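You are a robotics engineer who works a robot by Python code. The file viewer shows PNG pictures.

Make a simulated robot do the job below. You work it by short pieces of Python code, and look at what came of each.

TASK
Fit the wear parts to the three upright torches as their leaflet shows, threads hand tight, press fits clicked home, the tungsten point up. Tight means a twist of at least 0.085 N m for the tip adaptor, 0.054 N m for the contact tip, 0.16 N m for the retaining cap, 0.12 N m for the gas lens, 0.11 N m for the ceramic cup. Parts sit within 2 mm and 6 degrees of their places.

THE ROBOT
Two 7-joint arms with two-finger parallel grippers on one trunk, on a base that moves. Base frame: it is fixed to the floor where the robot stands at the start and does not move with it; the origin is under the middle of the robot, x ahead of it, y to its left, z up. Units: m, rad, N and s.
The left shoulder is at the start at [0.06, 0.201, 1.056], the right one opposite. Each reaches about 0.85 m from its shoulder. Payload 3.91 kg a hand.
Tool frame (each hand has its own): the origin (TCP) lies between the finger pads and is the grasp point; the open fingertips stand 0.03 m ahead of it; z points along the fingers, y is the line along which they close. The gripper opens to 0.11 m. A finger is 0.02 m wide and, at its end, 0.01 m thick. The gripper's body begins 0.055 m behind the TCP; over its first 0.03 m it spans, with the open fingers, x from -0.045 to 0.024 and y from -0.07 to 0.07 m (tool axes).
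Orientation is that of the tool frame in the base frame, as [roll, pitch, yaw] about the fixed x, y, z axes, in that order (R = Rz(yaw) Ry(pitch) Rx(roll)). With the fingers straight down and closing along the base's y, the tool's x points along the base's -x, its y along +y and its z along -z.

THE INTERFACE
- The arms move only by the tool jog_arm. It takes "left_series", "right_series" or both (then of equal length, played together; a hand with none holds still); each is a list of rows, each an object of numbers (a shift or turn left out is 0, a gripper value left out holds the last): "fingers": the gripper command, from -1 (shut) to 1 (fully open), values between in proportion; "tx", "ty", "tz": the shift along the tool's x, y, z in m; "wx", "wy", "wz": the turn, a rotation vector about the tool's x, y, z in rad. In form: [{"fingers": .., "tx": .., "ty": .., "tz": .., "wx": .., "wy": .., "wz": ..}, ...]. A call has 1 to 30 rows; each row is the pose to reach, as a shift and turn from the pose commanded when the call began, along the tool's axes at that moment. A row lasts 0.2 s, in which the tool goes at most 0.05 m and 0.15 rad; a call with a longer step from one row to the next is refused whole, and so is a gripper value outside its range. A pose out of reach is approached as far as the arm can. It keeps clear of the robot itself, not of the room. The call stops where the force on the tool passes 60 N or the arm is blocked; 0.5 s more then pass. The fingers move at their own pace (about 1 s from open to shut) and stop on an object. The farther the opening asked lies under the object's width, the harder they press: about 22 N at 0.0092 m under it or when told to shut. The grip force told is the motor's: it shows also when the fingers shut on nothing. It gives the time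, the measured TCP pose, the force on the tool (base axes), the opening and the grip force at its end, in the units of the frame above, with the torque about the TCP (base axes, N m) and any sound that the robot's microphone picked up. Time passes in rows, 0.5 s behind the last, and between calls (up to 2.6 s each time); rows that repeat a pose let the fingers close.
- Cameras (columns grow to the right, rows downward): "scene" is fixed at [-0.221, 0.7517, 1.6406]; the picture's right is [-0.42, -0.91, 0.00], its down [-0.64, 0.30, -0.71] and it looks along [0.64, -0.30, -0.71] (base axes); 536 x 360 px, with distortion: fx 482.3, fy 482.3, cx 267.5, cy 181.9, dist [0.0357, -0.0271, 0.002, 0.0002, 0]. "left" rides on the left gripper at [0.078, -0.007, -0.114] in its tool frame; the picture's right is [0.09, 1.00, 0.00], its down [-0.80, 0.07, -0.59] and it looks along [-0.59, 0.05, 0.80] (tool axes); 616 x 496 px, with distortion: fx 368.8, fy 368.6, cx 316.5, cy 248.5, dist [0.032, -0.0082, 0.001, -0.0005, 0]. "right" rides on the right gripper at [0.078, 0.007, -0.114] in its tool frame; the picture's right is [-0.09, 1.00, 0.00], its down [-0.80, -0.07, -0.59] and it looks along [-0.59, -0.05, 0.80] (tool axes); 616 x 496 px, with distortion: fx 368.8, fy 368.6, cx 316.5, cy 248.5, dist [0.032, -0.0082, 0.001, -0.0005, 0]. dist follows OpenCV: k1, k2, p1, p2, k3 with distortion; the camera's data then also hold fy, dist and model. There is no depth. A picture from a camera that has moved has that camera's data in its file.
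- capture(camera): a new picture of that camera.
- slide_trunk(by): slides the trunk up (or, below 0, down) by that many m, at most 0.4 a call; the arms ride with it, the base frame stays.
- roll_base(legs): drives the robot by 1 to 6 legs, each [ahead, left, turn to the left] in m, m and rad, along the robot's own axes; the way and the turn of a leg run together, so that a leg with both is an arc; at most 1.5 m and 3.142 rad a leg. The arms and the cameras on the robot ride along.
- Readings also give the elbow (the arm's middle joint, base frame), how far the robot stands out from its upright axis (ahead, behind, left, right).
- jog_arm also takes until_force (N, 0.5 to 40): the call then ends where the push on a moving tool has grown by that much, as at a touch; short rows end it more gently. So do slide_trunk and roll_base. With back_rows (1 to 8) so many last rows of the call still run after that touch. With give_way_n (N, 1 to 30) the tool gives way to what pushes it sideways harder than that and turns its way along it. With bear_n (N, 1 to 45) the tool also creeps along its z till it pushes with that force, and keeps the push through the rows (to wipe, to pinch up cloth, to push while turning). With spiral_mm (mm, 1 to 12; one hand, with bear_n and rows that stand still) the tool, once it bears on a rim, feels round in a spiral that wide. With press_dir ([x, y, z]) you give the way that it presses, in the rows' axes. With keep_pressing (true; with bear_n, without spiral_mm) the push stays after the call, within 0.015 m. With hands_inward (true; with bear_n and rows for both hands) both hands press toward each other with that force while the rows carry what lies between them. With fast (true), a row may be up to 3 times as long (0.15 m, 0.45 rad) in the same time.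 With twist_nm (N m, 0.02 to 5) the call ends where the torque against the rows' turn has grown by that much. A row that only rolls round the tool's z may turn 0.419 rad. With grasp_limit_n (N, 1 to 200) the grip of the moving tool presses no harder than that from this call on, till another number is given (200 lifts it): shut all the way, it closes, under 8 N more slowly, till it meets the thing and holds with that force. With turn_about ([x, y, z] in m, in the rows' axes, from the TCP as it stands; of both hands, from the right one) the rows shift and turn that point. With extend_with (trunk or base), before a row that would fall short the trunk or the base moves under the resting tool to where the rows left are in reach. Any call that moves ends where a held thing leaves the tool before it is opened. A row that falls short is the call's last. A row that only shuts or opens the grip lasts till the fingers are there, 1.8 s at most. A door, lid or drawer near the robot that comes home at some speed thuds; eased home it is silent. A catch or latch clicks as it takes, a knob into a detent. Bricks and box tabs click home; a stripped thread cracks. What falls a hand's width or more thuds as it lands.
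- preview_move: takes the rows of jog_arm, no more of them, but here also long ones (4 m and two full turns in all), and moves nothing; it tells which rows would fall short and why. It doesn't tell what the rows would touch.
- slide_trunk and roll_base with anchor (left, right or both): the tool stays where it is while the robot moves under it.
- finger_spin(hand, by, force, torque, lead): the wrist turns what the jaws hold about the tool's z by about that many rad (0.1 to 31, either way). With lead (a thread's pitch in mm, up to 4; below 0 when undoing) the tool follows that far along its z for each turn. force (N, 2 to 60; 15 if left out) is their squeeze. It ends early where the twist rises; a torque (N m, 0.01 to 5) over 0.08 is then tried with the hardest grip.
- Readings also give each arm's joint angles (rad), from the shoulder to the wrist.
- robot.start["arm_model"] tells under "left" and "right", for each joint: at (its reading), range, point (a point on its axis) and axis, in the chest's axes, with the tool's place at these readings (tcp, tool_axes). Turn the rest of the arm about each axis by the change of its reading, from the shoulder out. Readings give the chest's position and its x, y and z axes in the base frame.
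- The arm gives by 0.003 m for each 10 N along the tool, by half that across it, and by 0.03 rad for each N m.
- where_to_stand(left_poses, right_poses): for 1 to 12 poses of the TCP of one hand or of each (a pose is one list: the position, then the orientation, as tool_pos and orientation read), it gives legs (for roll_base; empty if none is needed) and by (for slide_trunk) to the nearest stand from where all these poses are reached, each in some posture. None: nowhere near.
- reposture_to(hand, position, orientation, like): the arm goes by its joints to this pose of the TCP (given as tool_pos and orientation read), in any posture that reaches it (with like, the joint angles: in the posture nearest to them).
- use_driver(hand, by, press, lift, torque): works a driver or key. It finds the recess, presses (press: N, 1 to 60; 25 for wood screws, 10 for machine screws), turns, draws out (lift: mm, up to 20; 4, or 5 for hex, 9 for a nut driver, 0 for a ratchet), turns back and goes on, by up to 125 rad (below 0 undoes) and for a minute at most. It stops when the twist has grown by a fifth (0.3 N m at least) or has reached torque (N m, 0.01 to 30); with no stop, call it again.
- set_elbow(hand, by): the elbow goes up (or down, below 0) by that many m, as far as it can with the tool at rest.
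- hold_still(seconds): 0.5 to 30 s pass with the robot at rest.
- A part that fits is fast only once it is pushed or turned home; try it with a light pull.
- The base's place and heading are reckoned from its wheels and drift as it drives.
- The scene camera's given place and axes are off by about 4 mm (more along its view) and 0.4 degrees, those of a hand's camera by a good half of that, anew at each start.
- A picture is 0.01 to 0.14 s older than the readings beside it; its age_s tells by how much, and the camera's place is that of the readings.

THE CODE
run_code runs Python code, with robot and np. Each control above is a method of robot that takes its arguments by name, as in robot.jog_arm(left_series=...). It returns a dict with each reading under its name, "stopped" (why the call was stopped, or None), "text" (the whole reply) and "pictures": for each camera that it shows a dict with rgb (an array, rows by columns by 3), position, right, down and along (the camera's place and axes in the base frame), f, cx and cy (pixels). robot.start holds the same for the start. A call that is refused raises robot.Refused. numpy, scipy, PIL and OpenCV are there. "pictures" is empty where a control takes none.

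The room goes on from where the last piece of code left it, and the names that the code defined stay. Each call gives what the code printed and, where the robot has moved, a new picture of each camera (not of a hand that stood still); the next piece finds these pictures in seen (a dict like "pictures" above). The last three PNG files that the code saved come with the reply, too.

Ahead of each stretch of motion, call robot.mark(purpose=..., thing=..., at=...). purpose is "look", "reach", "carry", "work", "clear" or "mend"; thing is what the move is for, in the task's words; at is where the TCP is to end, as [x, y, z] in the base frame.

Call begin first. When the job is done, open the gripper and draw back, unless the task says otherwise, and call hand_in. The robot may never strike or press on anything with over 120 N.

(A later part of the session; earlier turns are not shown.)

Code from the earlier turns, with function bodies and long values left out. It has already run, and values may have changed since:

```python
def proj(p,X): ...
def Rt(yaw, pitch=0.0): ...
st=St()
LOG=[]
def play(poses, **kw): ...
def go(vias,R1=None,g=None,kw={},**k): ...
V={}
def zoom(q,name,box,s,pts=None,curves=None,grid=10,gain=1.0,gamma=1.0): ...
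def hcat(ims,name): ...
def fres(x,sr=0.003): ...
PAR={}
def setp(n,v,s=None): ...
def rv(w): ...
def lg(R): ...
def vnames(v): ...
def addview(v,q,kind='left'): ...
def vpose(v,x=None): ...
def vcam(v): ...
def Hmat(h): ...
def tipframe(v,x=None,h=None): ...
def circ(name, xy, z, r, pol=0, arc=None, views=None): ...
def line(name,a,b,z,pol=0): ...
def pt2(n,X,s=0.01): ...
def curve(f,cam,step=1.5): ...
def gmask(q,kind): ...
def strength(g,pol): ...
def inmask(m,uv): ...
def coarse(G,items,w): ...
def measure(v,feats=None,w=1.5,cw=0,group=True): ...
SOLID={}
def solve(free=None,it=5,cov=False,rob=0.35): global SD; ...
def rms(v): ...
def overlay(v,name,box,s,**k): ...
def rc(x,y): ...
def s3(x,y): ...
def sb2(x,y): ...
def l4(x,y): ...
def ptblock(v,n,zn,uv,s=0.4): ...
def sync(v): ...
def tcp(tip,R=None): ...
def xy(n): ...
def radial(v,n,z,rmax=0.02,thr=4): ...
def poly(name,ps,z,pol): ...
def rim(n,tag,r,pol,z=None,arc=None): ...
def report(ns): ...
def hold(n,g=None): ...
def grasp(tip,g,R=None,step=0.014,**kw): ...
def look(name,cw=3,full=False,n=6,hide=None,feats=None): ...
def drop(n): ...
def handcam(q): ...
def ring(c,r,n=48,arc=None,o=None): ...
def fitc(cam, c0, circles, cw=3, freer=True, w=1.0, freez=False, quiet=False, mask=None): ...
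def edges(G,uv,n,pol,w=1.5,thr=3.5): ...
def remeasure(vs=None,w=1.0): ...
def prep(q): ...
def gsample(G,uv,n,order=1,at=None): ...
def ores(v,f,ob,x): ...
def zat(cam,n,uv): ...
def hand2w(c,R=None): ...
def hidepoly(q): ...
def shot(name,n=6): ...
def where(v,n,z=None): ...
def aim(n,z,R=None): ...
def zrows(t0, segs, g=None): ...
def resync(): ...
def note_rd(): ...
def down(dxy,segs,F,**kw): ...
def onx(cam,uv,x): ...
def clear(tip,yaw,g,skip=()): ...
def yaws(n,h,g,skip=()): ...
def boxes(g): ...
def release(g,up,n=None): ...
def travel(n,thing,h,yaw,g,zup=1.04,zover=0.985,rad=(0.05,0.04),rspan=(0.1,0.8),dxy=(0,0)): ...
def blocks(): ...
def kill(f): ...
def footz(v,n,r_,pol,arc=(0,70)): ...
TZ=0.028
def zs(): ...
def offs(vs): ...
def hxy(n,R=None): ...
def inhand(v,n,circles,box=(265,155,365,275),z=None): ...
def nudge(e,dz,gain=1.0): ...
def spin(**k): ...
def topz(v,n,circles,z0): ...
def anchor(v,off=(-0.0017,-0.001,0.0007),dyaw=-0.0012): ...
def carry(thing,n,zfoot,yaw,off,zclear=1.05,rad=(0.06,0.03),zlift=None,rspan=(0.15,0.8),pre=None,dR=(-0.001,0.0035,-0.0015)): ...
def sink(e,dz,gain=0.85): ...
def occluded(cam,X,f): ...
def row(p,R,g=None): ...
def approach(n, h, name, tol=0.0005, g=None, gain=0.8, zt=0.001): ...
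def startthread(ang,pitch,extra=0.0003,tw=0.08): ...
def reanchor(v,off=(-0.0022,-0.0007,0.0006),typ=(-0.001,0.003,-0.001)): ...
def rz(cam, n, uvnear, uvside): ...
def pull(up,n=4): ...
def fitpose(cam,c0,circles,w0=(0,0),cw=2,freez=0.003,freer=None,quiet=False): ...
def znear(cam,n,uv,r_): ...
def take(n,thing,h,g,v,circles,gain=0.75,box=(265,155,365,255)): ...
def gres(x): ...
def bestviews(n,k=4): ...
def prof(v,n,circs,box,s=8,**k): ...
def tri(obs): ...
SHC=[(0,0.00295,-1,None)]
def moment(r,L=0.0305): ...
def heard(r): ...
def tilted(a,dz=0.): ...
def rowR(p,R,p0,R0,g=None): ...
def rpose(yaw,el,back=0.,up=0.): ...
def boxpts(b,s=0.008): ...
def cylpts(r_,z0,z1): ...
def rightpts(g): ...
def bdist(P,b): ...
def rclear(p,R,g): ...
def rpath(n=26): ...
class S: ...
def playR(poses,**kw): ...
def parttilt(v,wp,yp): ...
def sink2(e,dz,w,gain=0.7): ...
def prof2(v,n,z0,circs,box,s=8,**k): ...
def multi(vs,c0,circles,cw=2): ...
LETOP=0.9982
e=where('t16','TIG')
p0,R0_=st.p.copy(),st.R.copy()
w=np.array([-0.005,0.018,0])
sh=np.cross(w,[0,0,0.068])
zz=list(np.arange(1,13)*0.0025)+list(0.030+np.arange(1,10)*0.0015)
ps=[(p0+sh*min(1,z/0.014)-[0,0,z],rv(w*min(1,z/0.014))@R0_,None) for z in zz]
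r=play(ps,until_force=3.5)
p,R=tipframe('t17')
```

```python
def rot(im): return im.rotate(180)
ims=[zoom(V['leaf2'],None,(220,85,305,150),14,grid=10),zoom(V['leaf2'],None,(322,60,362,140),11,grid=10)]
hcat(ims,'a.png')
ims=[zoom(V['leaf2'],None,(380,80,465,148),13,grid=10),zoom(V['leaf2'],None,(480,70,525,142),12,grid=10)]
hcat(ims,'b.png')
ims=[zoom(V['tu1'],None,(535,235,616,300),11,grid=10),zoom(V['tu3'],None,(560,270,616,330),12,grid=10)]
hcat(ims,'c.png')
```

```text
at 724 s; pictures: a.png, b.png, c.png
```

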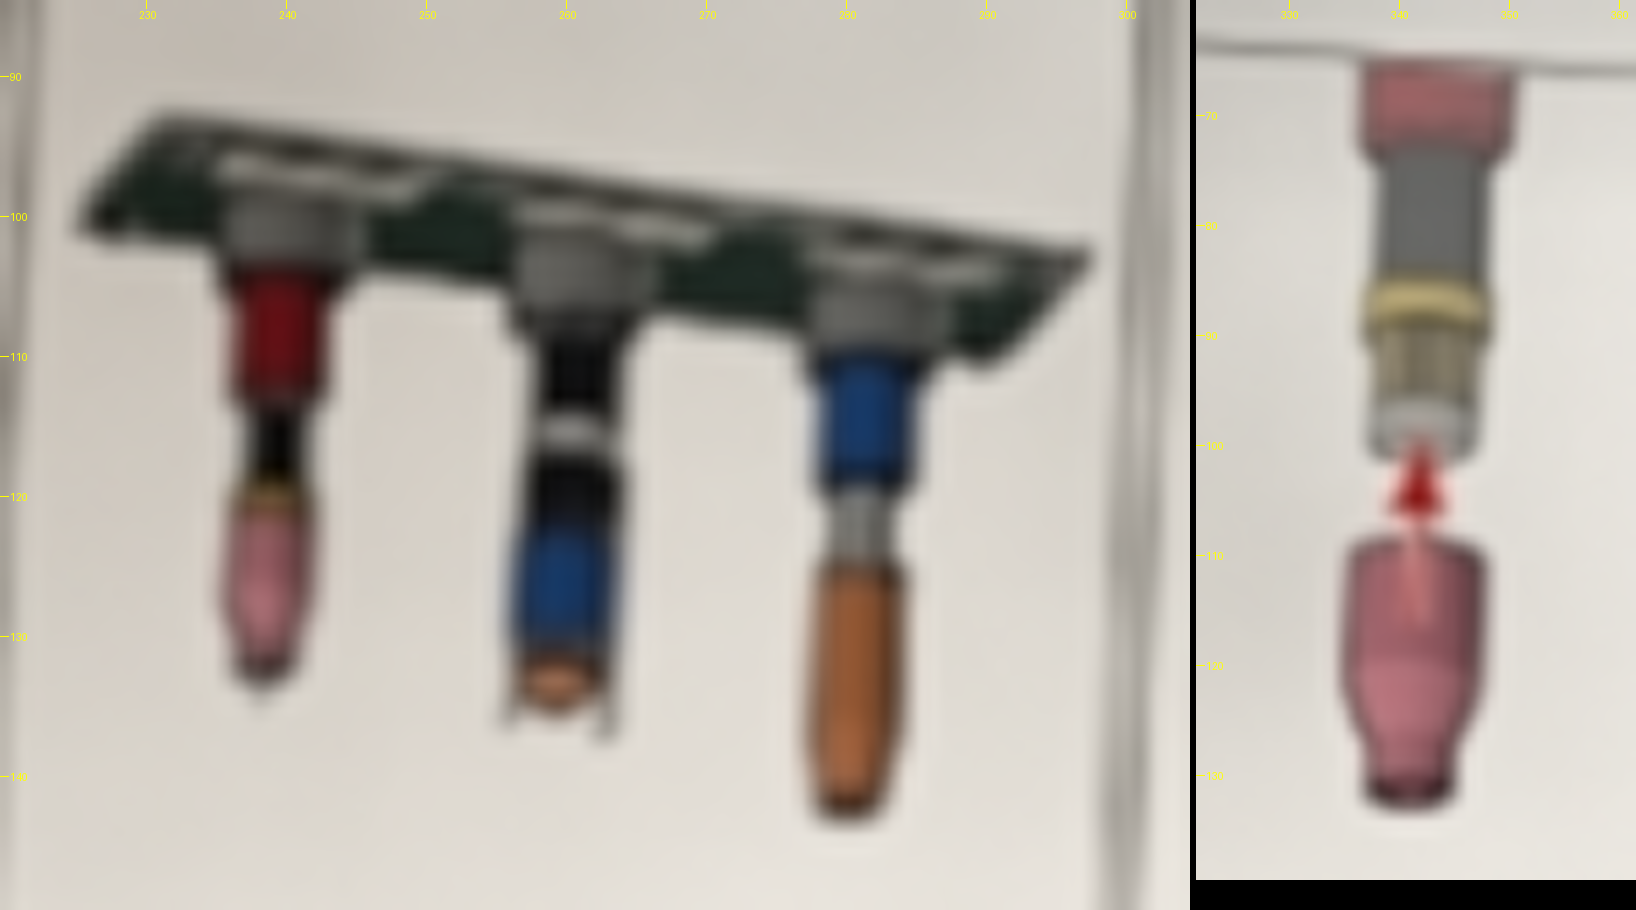

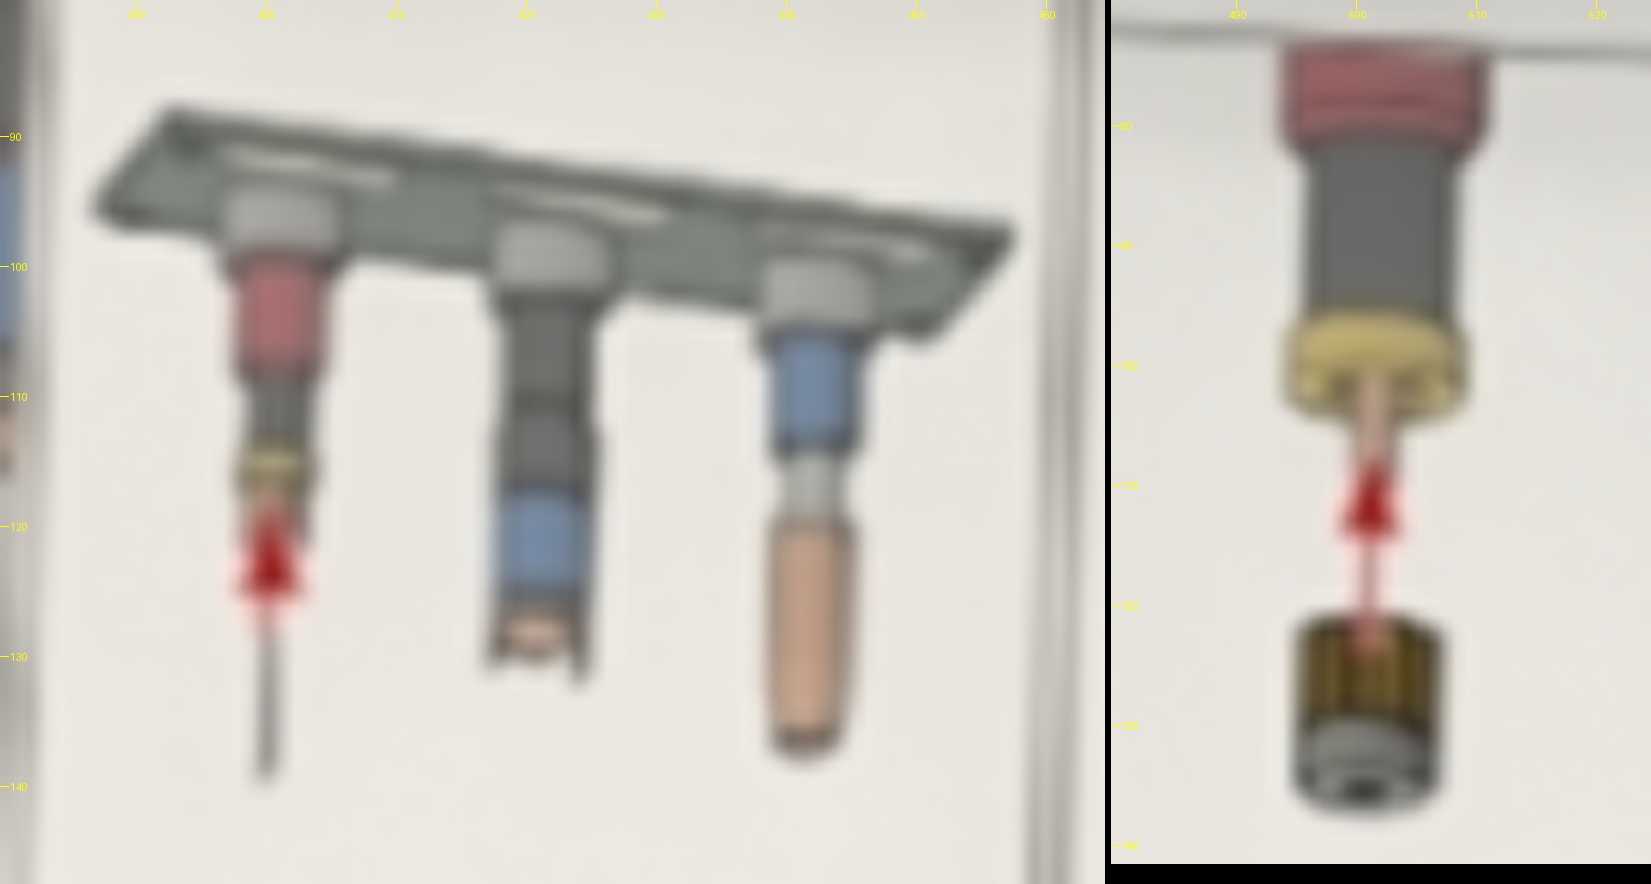

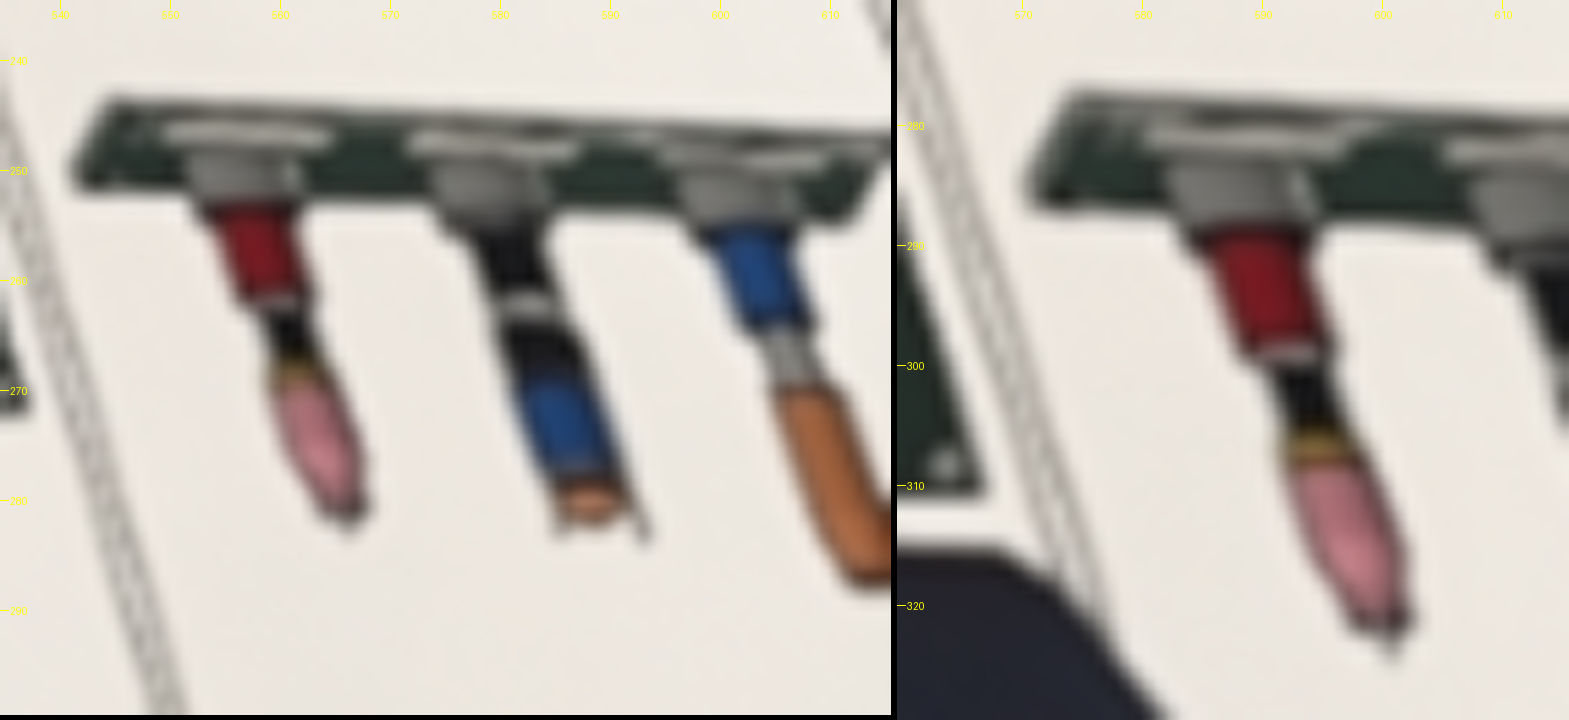

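```python
release(0.02,0.045,'tungsten')
look('t18',cw=3); cam=vcam('t18')
zoom(V['t18'],'b.png',(275,140,350,250),7,curves=[proj(cam,np.array([np.r_[xy('TIG'),z] for z in (1.025,1.030,1.0353)]))])
SOLID['TIG']=lambda:(*xy('TIG'),[(0.87,0.895,0.023),(0.895,0.935,0.016),(0.935,0.974,0.013),(0.974,0.999,0.0105),(0.999,1.036,0.002)])
st.off=np.array([-2.8,-1.0,5.2])*1e-3
Rl=Rt(15); t=tcp([*xy('cup'),PAR['zt']+0.060],Rl)
robot.mark(purpose='reach',thing='ceramic cup',at=t.tolist())
a=st.p.copy(); a[2]=1.066+TZ; b=t.copy(); b[2]=0.99+TZ
r=go([a,b,t],Rl,0.042,rad=(0.028,0.04),rspan=(0.12,0.8),gspan=(0.1,0.7))
look('cu1',cw=7); print(tipframe('cu1')[0]-np.r_[xy('cup'),PAR['cup.z']])
hcat([overlay('cu1',None,(0,0,616,330),1.8,grid=50),prof('cu1','cup',[(0,13),(22,13),(49.6,9)],(270,115,355,225),5.4)],'a.png')
```

```text
t 725.1 pos [0.3524 0.5576 1.0386] d(mm) [-2.7 -0.   8.2] dR(mrad) [ 8.6  0.  -1.4] F [0.1, -0.1, -0.2] T [0.02, 0.0, 0.0] gap 0.0201 grip 0.0 stop None
   > left joints allow a turn about the tool's z of: [2.793, -4.189]
t18 fit (23, 0.077) tip [0.3517 0.5564 1.0098] tilt [-17.1   1.3] off [-2.92 -1.07  7.38] dR [ 6.3 -0.9 -3.1]
t 728.3 pos [0.5639 0.2545 0.959 ] d(mm) [-3.  -0.2  7.7] dR(mrad) [ 7.9 -4.1 -1.2] F [-0.6, 0.5, -0.3] T [-0.02, 0.0, 0.03] gap 0.0411 grip 0.1 stop None
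   > left joints allow a turn about the tool's z of: [3.665, -3.142]
cu1 fit (4, 0.105) tip [0.5644 0.2539 0.9303] tilt [4.2 7. ] off [-2.51 -0.78  6.98] dR [ 7.  -4.2 -1.7]
[0.0003 0.0002 0.0115]
at 728 s; pictures: scene, left, b.png, a.png
```

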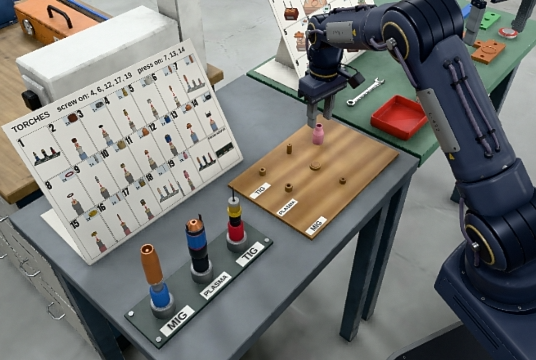

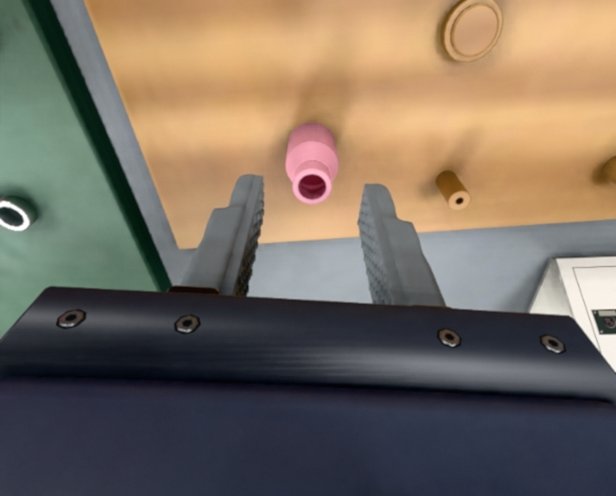

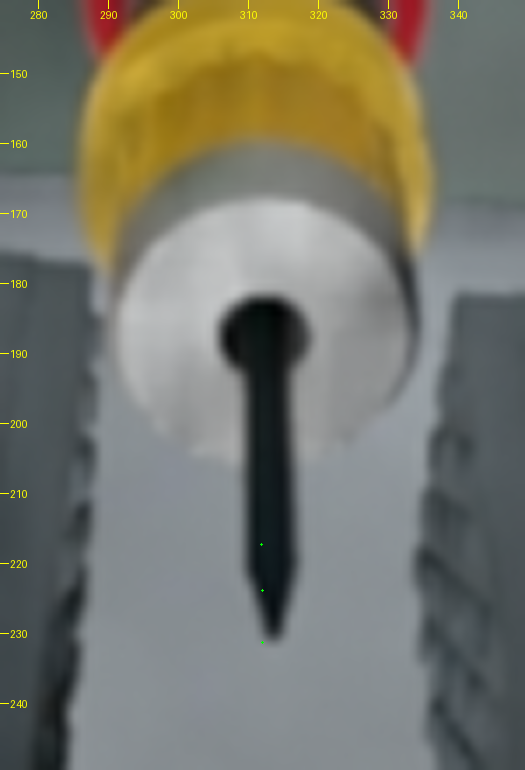

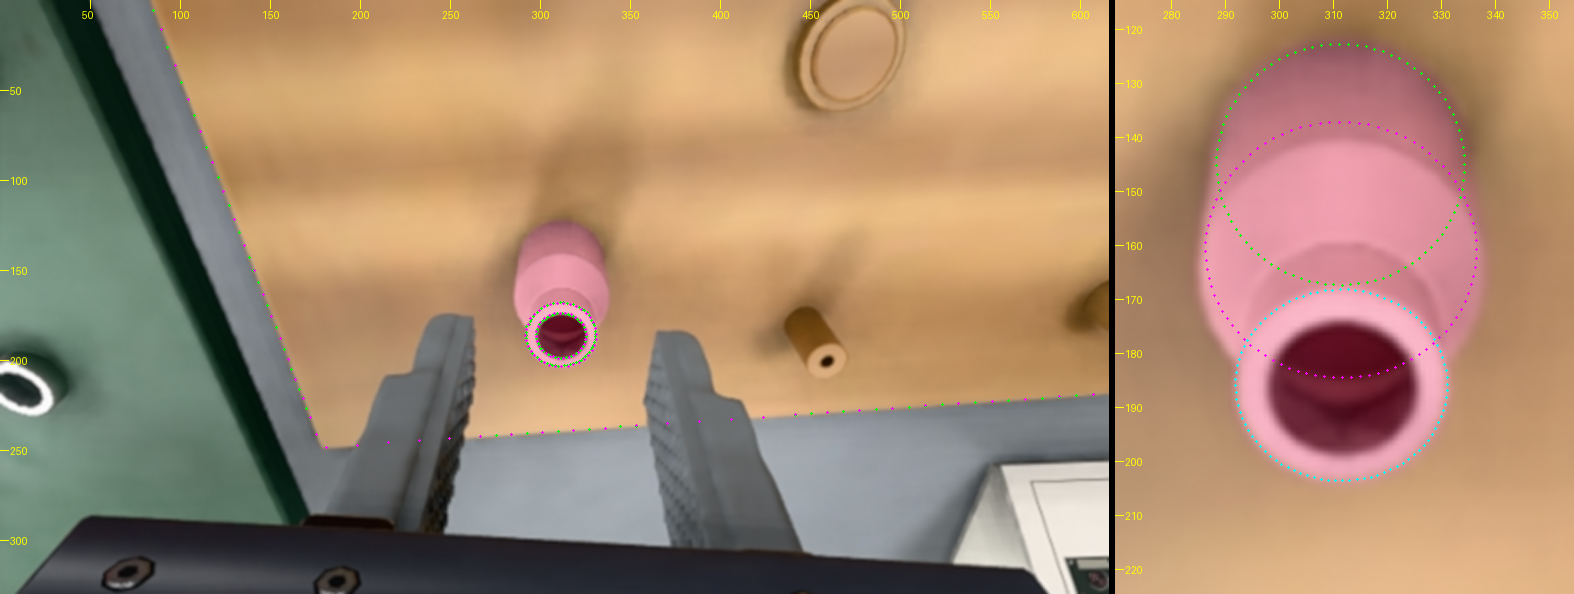

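```python
CUC=[(0,0.00638,-1,None),(0,0.00898,1,None)]
c,h=take('cup','ceramic cup',0.0095,0.019,'cu1',CUC,box=(262,155,362,295))
ccu=c.copy(); p,R=tipframe('cu1g'); w_pick=lg(R@Rt(15).T); print(w_pick)
```

```text
t 730.9 pos [0.5635 0.2528 0.9067] d(mm) [-3.3 -1.6  7. ] dR(mrad) [ 3.  -1.3 -2.2] F [0.6, -0.4, 0.0] T [0.01, 0.0, -0.02] gap 0.0261 grip 17.5 stop None
   > left joints allow a turn about the tool's z of: [3.665, -3.142]
cu1g fit (2, 0.055) tip [0.5645 0.2534 0.8784] tilt [2.5 4.5] off [-2.21 -0.97  6.66] dR [ 4.5 -2.5 -1.8]
tip over tray 0.009178025532835532
  circle at [564.1  253.66 918.81] r [6.32 8.9 ] n [50, 71] med mm 0.085
  expected [-0.18  0.52 40.41]
  circle at [ 0.34  0.17 40.41] r [6.46 8.9 ] n [51, 17] med mm 0.046
[ 0.0045 -0.0025 -0.0018]
at 731 s; pictures: scene, left, a.png
```

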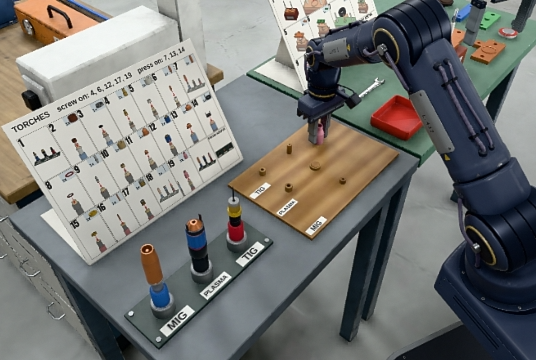

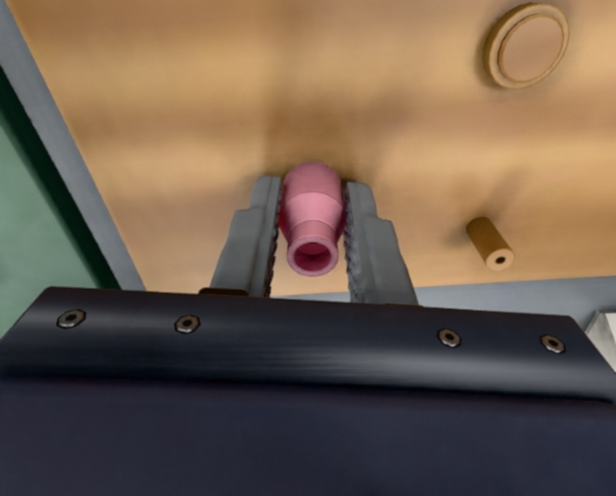

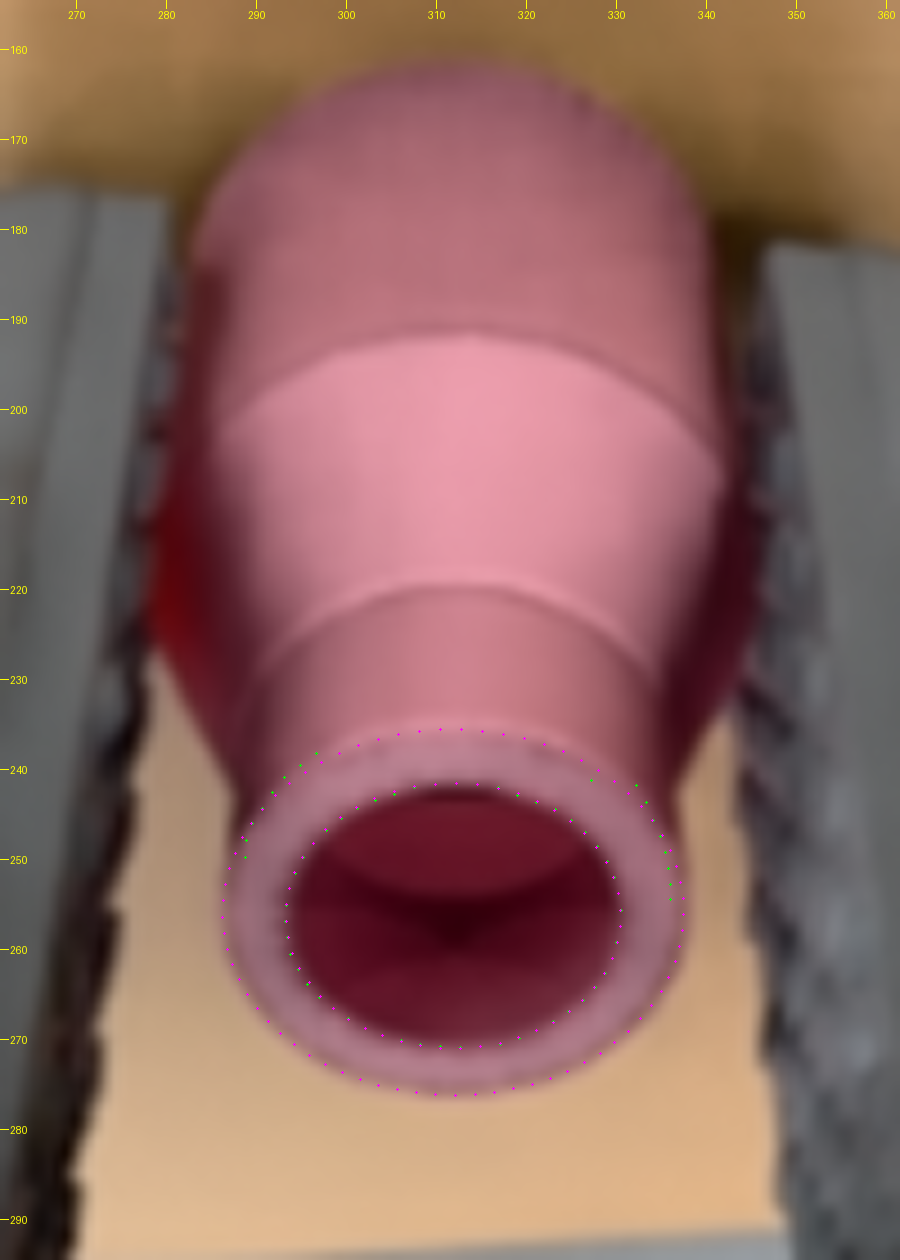

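```python
st.held=(np.array([0.00015,0.00005,-h]),[(0,0.027,0.0132),(0.027,0.05,0.009)])
st.off=np.array([-2.9,-1.1,7.4])*1e-3; st.dR=np.array([0.006,-0.003,-0.002]); Rl=Rt(24); t=aim('TIG',LETOP+0.009,Rl)
robot.mark(purpose='carry',thing='ceramic cup',at=t.tolist())
a=st.p.copy(); a[2]=t[2]+0.04; b=t+[0,0,0.068]
r=go([a,b,t],Rl,rad=(0.08,0.022),rspan=(0.1,0.7),step=0.036)
look('t19',cw=4); e=where('t19','TIG'); print('foot over lens',e[2]+PAR['TIG.z']-LETOP); w=parttilt('t19',w_pick,15)
hc=handcam(V['t19']); fitc(hc,ccu,CUC)
cs=[proj(hc,ring(st.held[0],0.0132,60,None,hc['position'])[0])]
hcat([overlay('t19',None,(0,0,616,330),1.8,grid=50),zoom(V['t19'],None,(270,125,355,285),3.7,curves=cs)],'a.png')
```

```text
t 735.0 pos [0.3491 0.5565 1.0436] d(mm) [-5.4 -0.8  6.6] dR(mrad) [10.2 -4.2 -1.3] F [0.2, 0.6, -0.5] T [0.04, -0.01, 0.04] gap 0.0261 grip 17.3 stop None
   > left joints allow a turn about the tool's z of: [2.793, -4.189]
t19 fit (22, 0.074) tip [0.3499 0.5554 1.0158] tilt [4.8 9.3] off [-4.64 -1.86  6.85] dR [ 9.3 -4.8  0.1]
  part foot from TIG [-1.73 -0.73 34.82]
foot over lens 0.008451124062809345
  part tilt mrad (about x, y) [ 4.4 -3. ]
  circle at [ 0.36  0.19 40.41] r [6.44 8.52] n [51, 61] med mm 0.074
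at 735 s; pictures: scene, left, a.png
```

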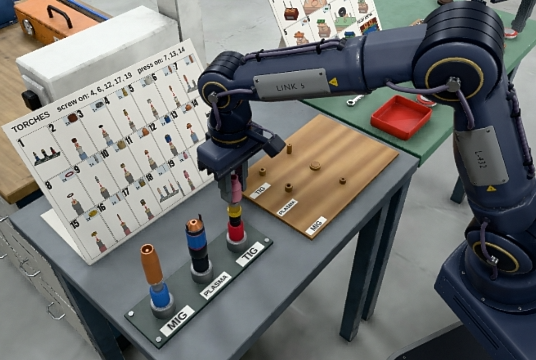

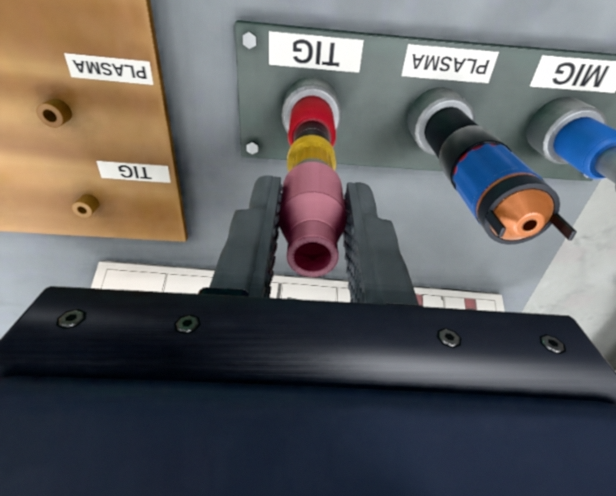

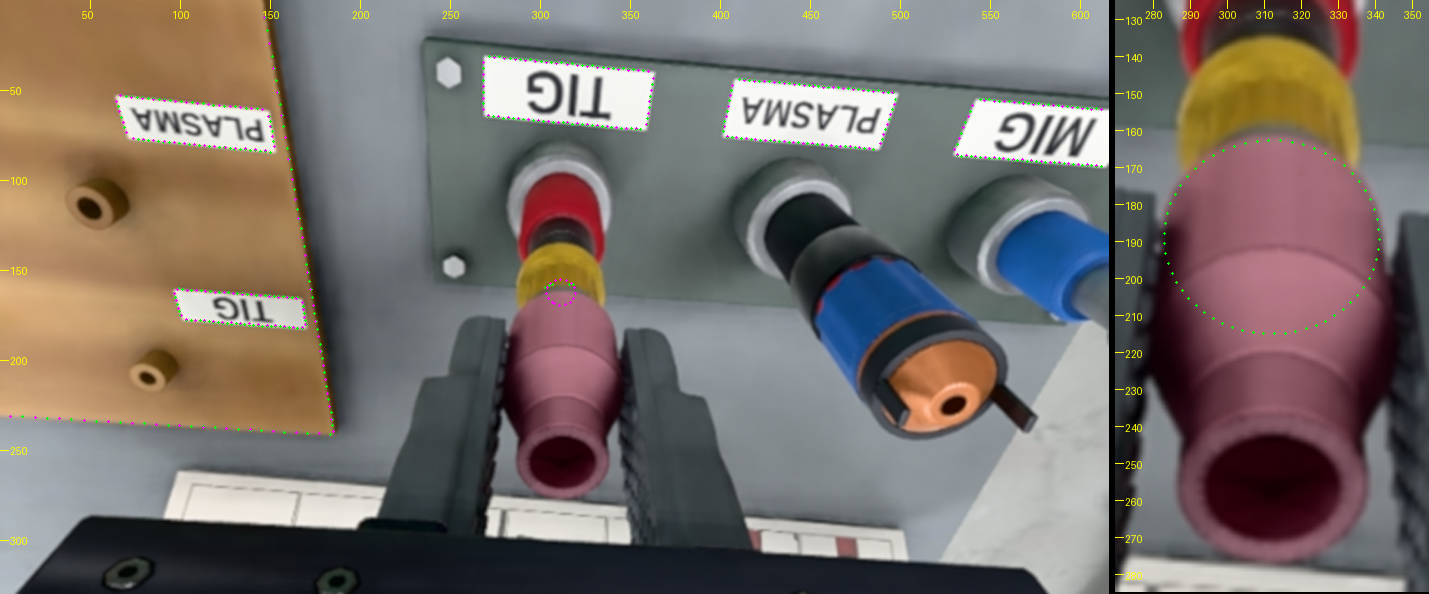

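```python
st.held=(np.array([-0.0001,0.00005,-h]),st.held[1])
r=sink(e+[-0.0002,-0.0001,0],0.006,0.42)
look('t20',cw=3); e=where('t20','TIG'); print('foot over lens',e[2]+PAR['TIG.z']-LETOP)
```

```text
t 736.1 pos [0.351  0.5565 1.0386] d(mm) [-4.3 -1.2  7.6] dR(mrad) [10.2 -4.2 -1.3] F [0.1, -0.1, -0.7] T [0.0, 0.02, -0.02] gap 0.0261 grip 17.0 stop None
   > left joints allow a turn about the tool's z of: [2.793, -4.189]
t20 fit (22, 0.074) tip [0.3525 0.5564 1.0107] tilt [5.4 9. ] off [-2.81 -1.21  7.72] dR [ 9.  -5.4  0.3]
  part foot from TIG [ 0.7   0.16 29.69]
foot over lens 0.0033228821811863707
at 736 s; pictures: scene, left
```

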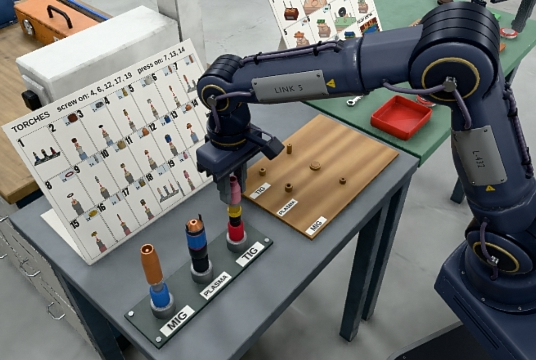

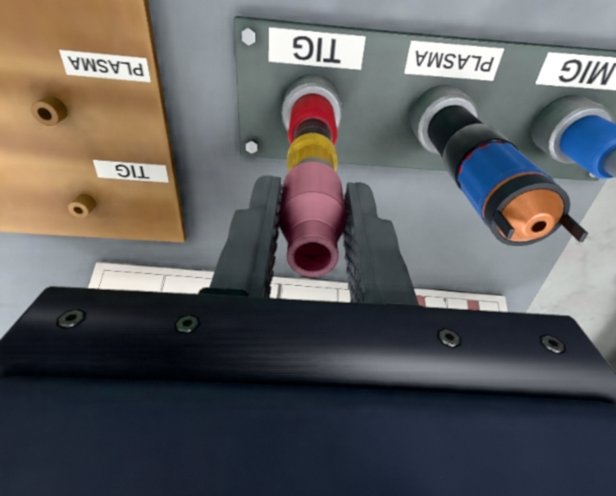

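```python
r=down((-0.0007,-0.0003),[(0.028,0.001)],3.5)
look('t21',cw=3); e=where('t21','TIG'); print('foot over gasket',e[2]+PAR['TIG.z']-0.9742); print('moment',moment(r,0.037))
fitc(handcam(V['t21']),ccu,CUC)
zoom(V['t21'],'a.png',(265,135,360,290),6)
```

```text
t 741.5 pos [0.3513 0.5563 1.016 ] d(mm) [ -4.   -1.4 -15. ] dR(mrad) [ 9.8 -3.3 -1.3] F [-0.8, -0.9, 0.3] T [-0.05, 0.01, 0.02] gap 0.0261 grip 17.9 stop stopped in row 25 (left hand): the force on the tool changed by as much as was asked; the commanded pose now lies on the row's line, as far along as the tool got
   > left joints allow a turn about the tool's z of: [2.793, -4.189]
   > stopped in row 25 (left hand): the force on the tool changed by as much as was asked; the commanded pose now lies on the row's line, as far along as the tool got
t21 fit (21, 0.071) tip [0.3519 0.5565 0.9872] tilt [3.9 8.3] off [-2.71 -0.83  6.87] dR [ 8.3 -3.9  0.3]
  part foot from TIG [0.08 0.24 6.23]
foot over gasket 0.0038640159285364684
moment [-0.017 -0.02   0.02 ]
  circle at [ 0.28  0.19 40.41] r [6.43 8.44] n [51, 39] med mm 0.073
at 742 s; pictures: scene, left, a.png
```

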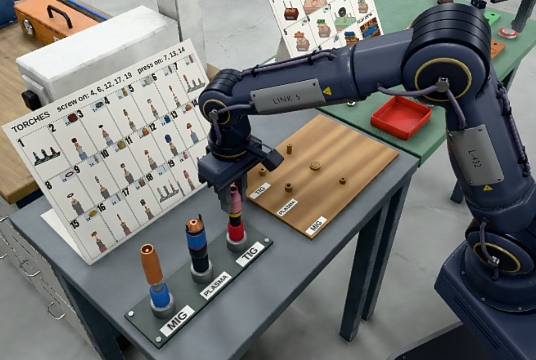

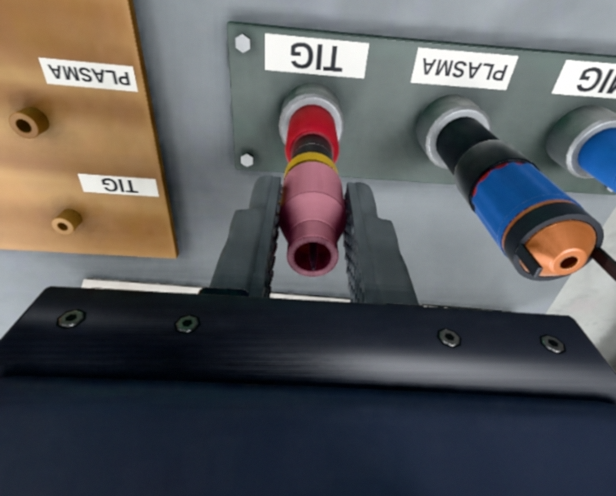

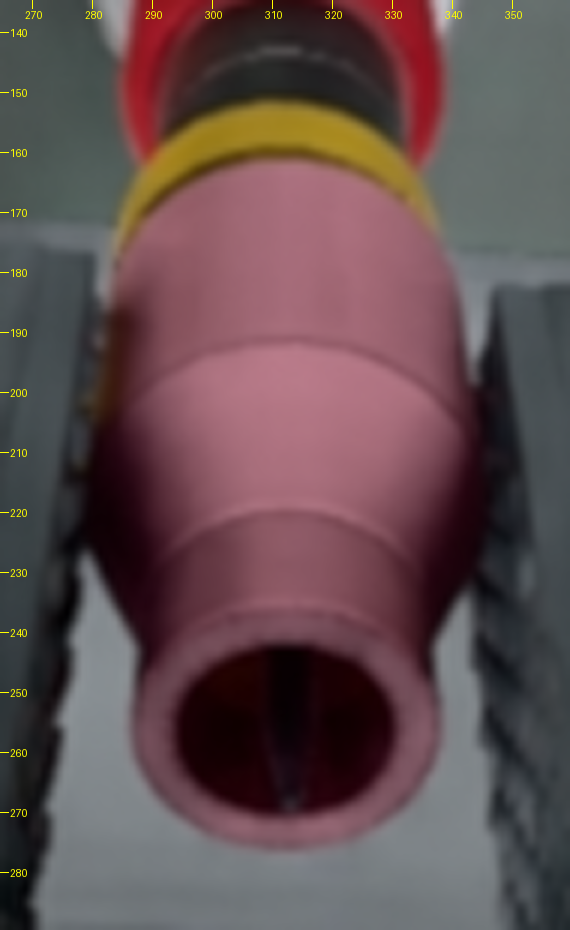

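```python
robot.mark(purpose='work',thing='ceramic cup',at=(st.p-[0,0,0.004]).tolist())
z0=tipframe('t21')[0][2]
ang=2.2; n=7; p0,R0_=st.p.copy(),st.R.copy()
ps=[(p0+[-0.0001,-0.0001,-(0.0004+0.0013*ang*(i+1)/n/6.283)],R0_@rv([0,0,ang*(i+1)/n]),None) for i in range(n)]
r=play(ps,twist_nm=0.09)
look('t22',cw=4); e=where('t22','TIG'); print('drop',(z0-tipframe('t22')[0][2])*1e3,'foot over gasket',e[2]+PAR['TIG.z']-0.9742)
fitc(handcam(V['t22']),ccu,CUC)
zoom(V['t22'],'a.png',(265,135,360,290),6)
```

```text
t 743.4 pos [0.3509 0.556  1.0155] d(mm) [-3.6 -1.3  8. ] dR(mrad) [  8.  -10.5  -3.5] F [-0.3, 0.2, 0.5] T [-0.12, 0.08, 0.01] gap 0.0261 grip 17.1 stop None
   > left joints allow a turn about the tool's z of: [0.524, -6.283]
t22 fit (14, 0.059) tip [0.3516 0.5563 0.9868] tilt [8.5 7.5] off [-2.95 -0.94  7.28] dR [ 7.5 -8.5 -3.7]
  part foot from TIG [-0.03  0.1   5.79]
drop 0.4420313171212831 foot over gasket 0.0034238309286562796
  circle at [-0.07  0.28 40.41] r [6.4  9.14] n [51, 13] med mm 0.052
at 743 s; pictures: scene, left, a.png
```

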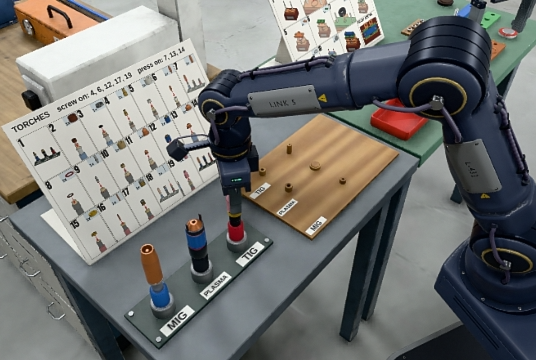

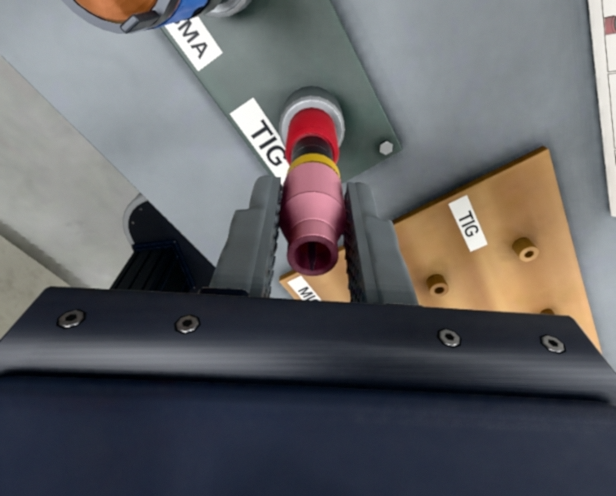

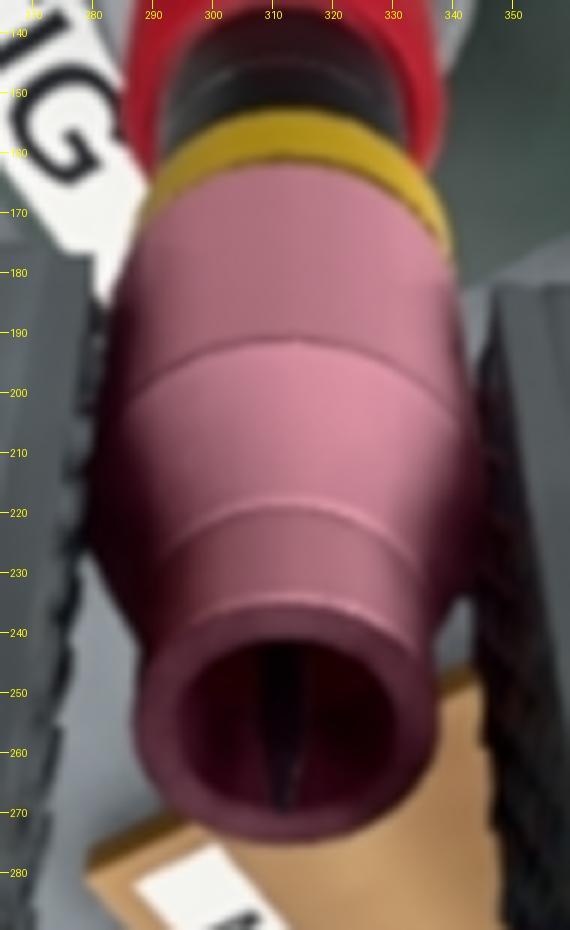

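```python
r=spin(by=25,force=15,torque=0.15,lead=1.3)
look('t23',cw=6); z,cam=topz('t23','TIG',CUC,1.0238); print('foot over gasket',z-0.0496-0.9742,'tips over gasket',tipframe('t23')[0][2]-0.9742)
hcat([overlay('t23',None,(0,0,616,330),1.8,grid=50),zoom(cam,None,(265,135,360,295),3.7,curves=cam['dbg'])],'a.png')
```

```text
t 816.9 pos [0.3506 0.5559 1.0114] d(mm) [-3.9 -1.4  8. ] dR(mrad) [21.8 -3.3 -0.2] F [-0.9, -0.3, 0.0] T [0.03, -0.01, -0.03] gap 0.0415 grip 0.0 stop the twist at the wrist rose to the torque asked for
   > fingers rolled: 16.354
   > strokes: 8
   > stopped: the twist at the wrist rose to the torque asked for
moved [-0.3 -0.1 -4.1] yaw now 85.41374837746018
t23 fit (7, 0.049) tip [0.3519 0.5567 0.9828] tilt [ 3.7 22.5] off [-2.63 -0.6   7.39] dR [22.5 -3.6 -2.7]
  circle at [ 351.66  557.18 1023.8 ] r [6.45 8.38] n [50, 6] med mm 0.024
  top at 1.02478 side miss mm [-0.1  0. ]
foot over gasket 0.0009825791454297628 tips over gasket 0.008616413919642296
at 817 s; pictures: scene, left, a.png
```

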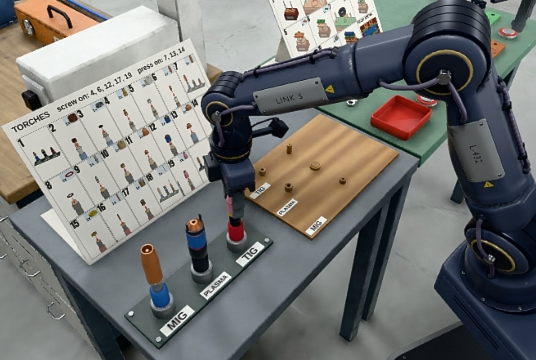

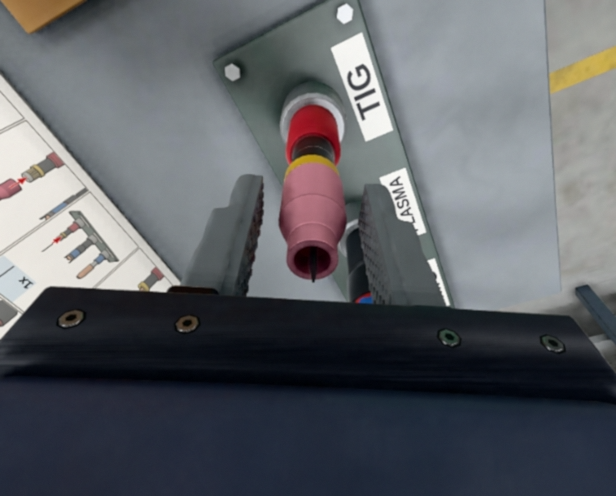

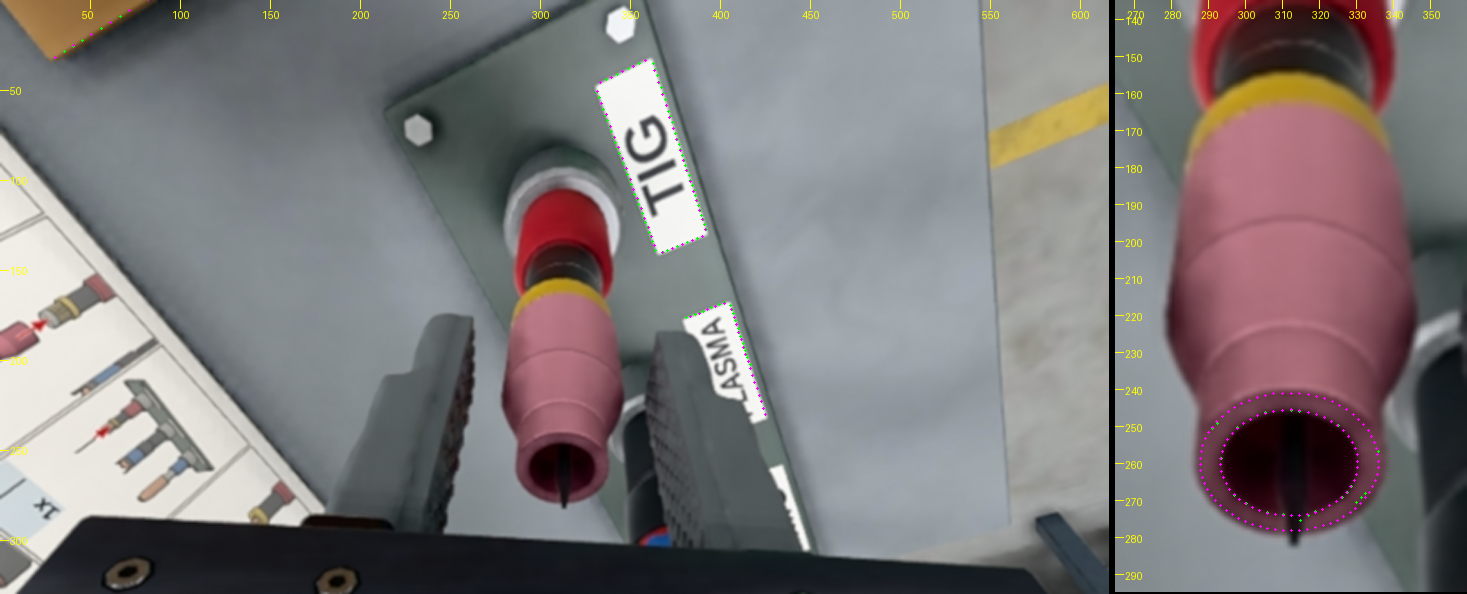

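```python
reanchor('t23',off=(-0.0027,-0.0009,0.0073),typ=(0.007,-0.004,-0.002))
st.held=None; Rl=Rt(24); t=np.array([0.30,0.53,1.19])
robot.mark(purpose='clear',thing='ceramic cup',at=t.tolist())
a=st.p+[0,0,0.115]
r=go([a,t],Rl,0.11,rad=0.04,rspan=(0.4,1.0),gspan=(0.05,0.8))
look('end',cw=8)
cam=vcam('end')
for n,circ_,z0 in (('PLA',SHC,1.022),('TIG',CUC,1.024)):
    topz('end',n,circ_,z0)
zoom(V['end'],'a.png',(180,40,616,300),4,grid=50)
qs=robot.capture(camera='scene')['pictures']['scene']; zoom(qs,'b.png',(100,100,420,360),5,grid=50)
print([(l['time'],x) for l in LOG for x in l['text'].split('\n') if x.startswith('heard')])
```

```text
t 820.9 pos [0.2953 0.5273 1.1964] d(mm) [-4.7 -2.7  6.4] dR(mrad) [ 8.3 -5.1 -5.3] F [-0.2, 0.1, 0.3] T [0.01, 0.02, 0.02] gap 0.1095 grip 0.0 stop None
   > left joints allow a turn about the tool's z of: [2.618, -3.316]
end fit (26, 0.085) tip [0.2961 0.5276 1.1683] tilt [4.5 7.7] off [-3.89 -2.43  6.31] dR [ 7.7 -4.5 -3.6]
  circle at [ 312.89  643.26 1022.  ] r [2.56] n [20] med mm 0.05
  top at 1.02246 side miss mm [ 0.03 -0.02]
  circle at [ 351.99  556.63 1024.  ] r [6.01 9.09] n [48, 72] med mm 0.041
  top at 1.02467 side miss mm [-0.06  0.11]
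[(324.9, 'heard: snap'), (496.8, 'heard: snap'), (516.5, 'heard: snap'), (517.3, 'heard: pop'), (551.5, 'heard: pop'), (571.7, 'heard: snap'), (589.3, 'heard: snap')]
at 821 s; pictures: scene, left, a.png, b.png
```

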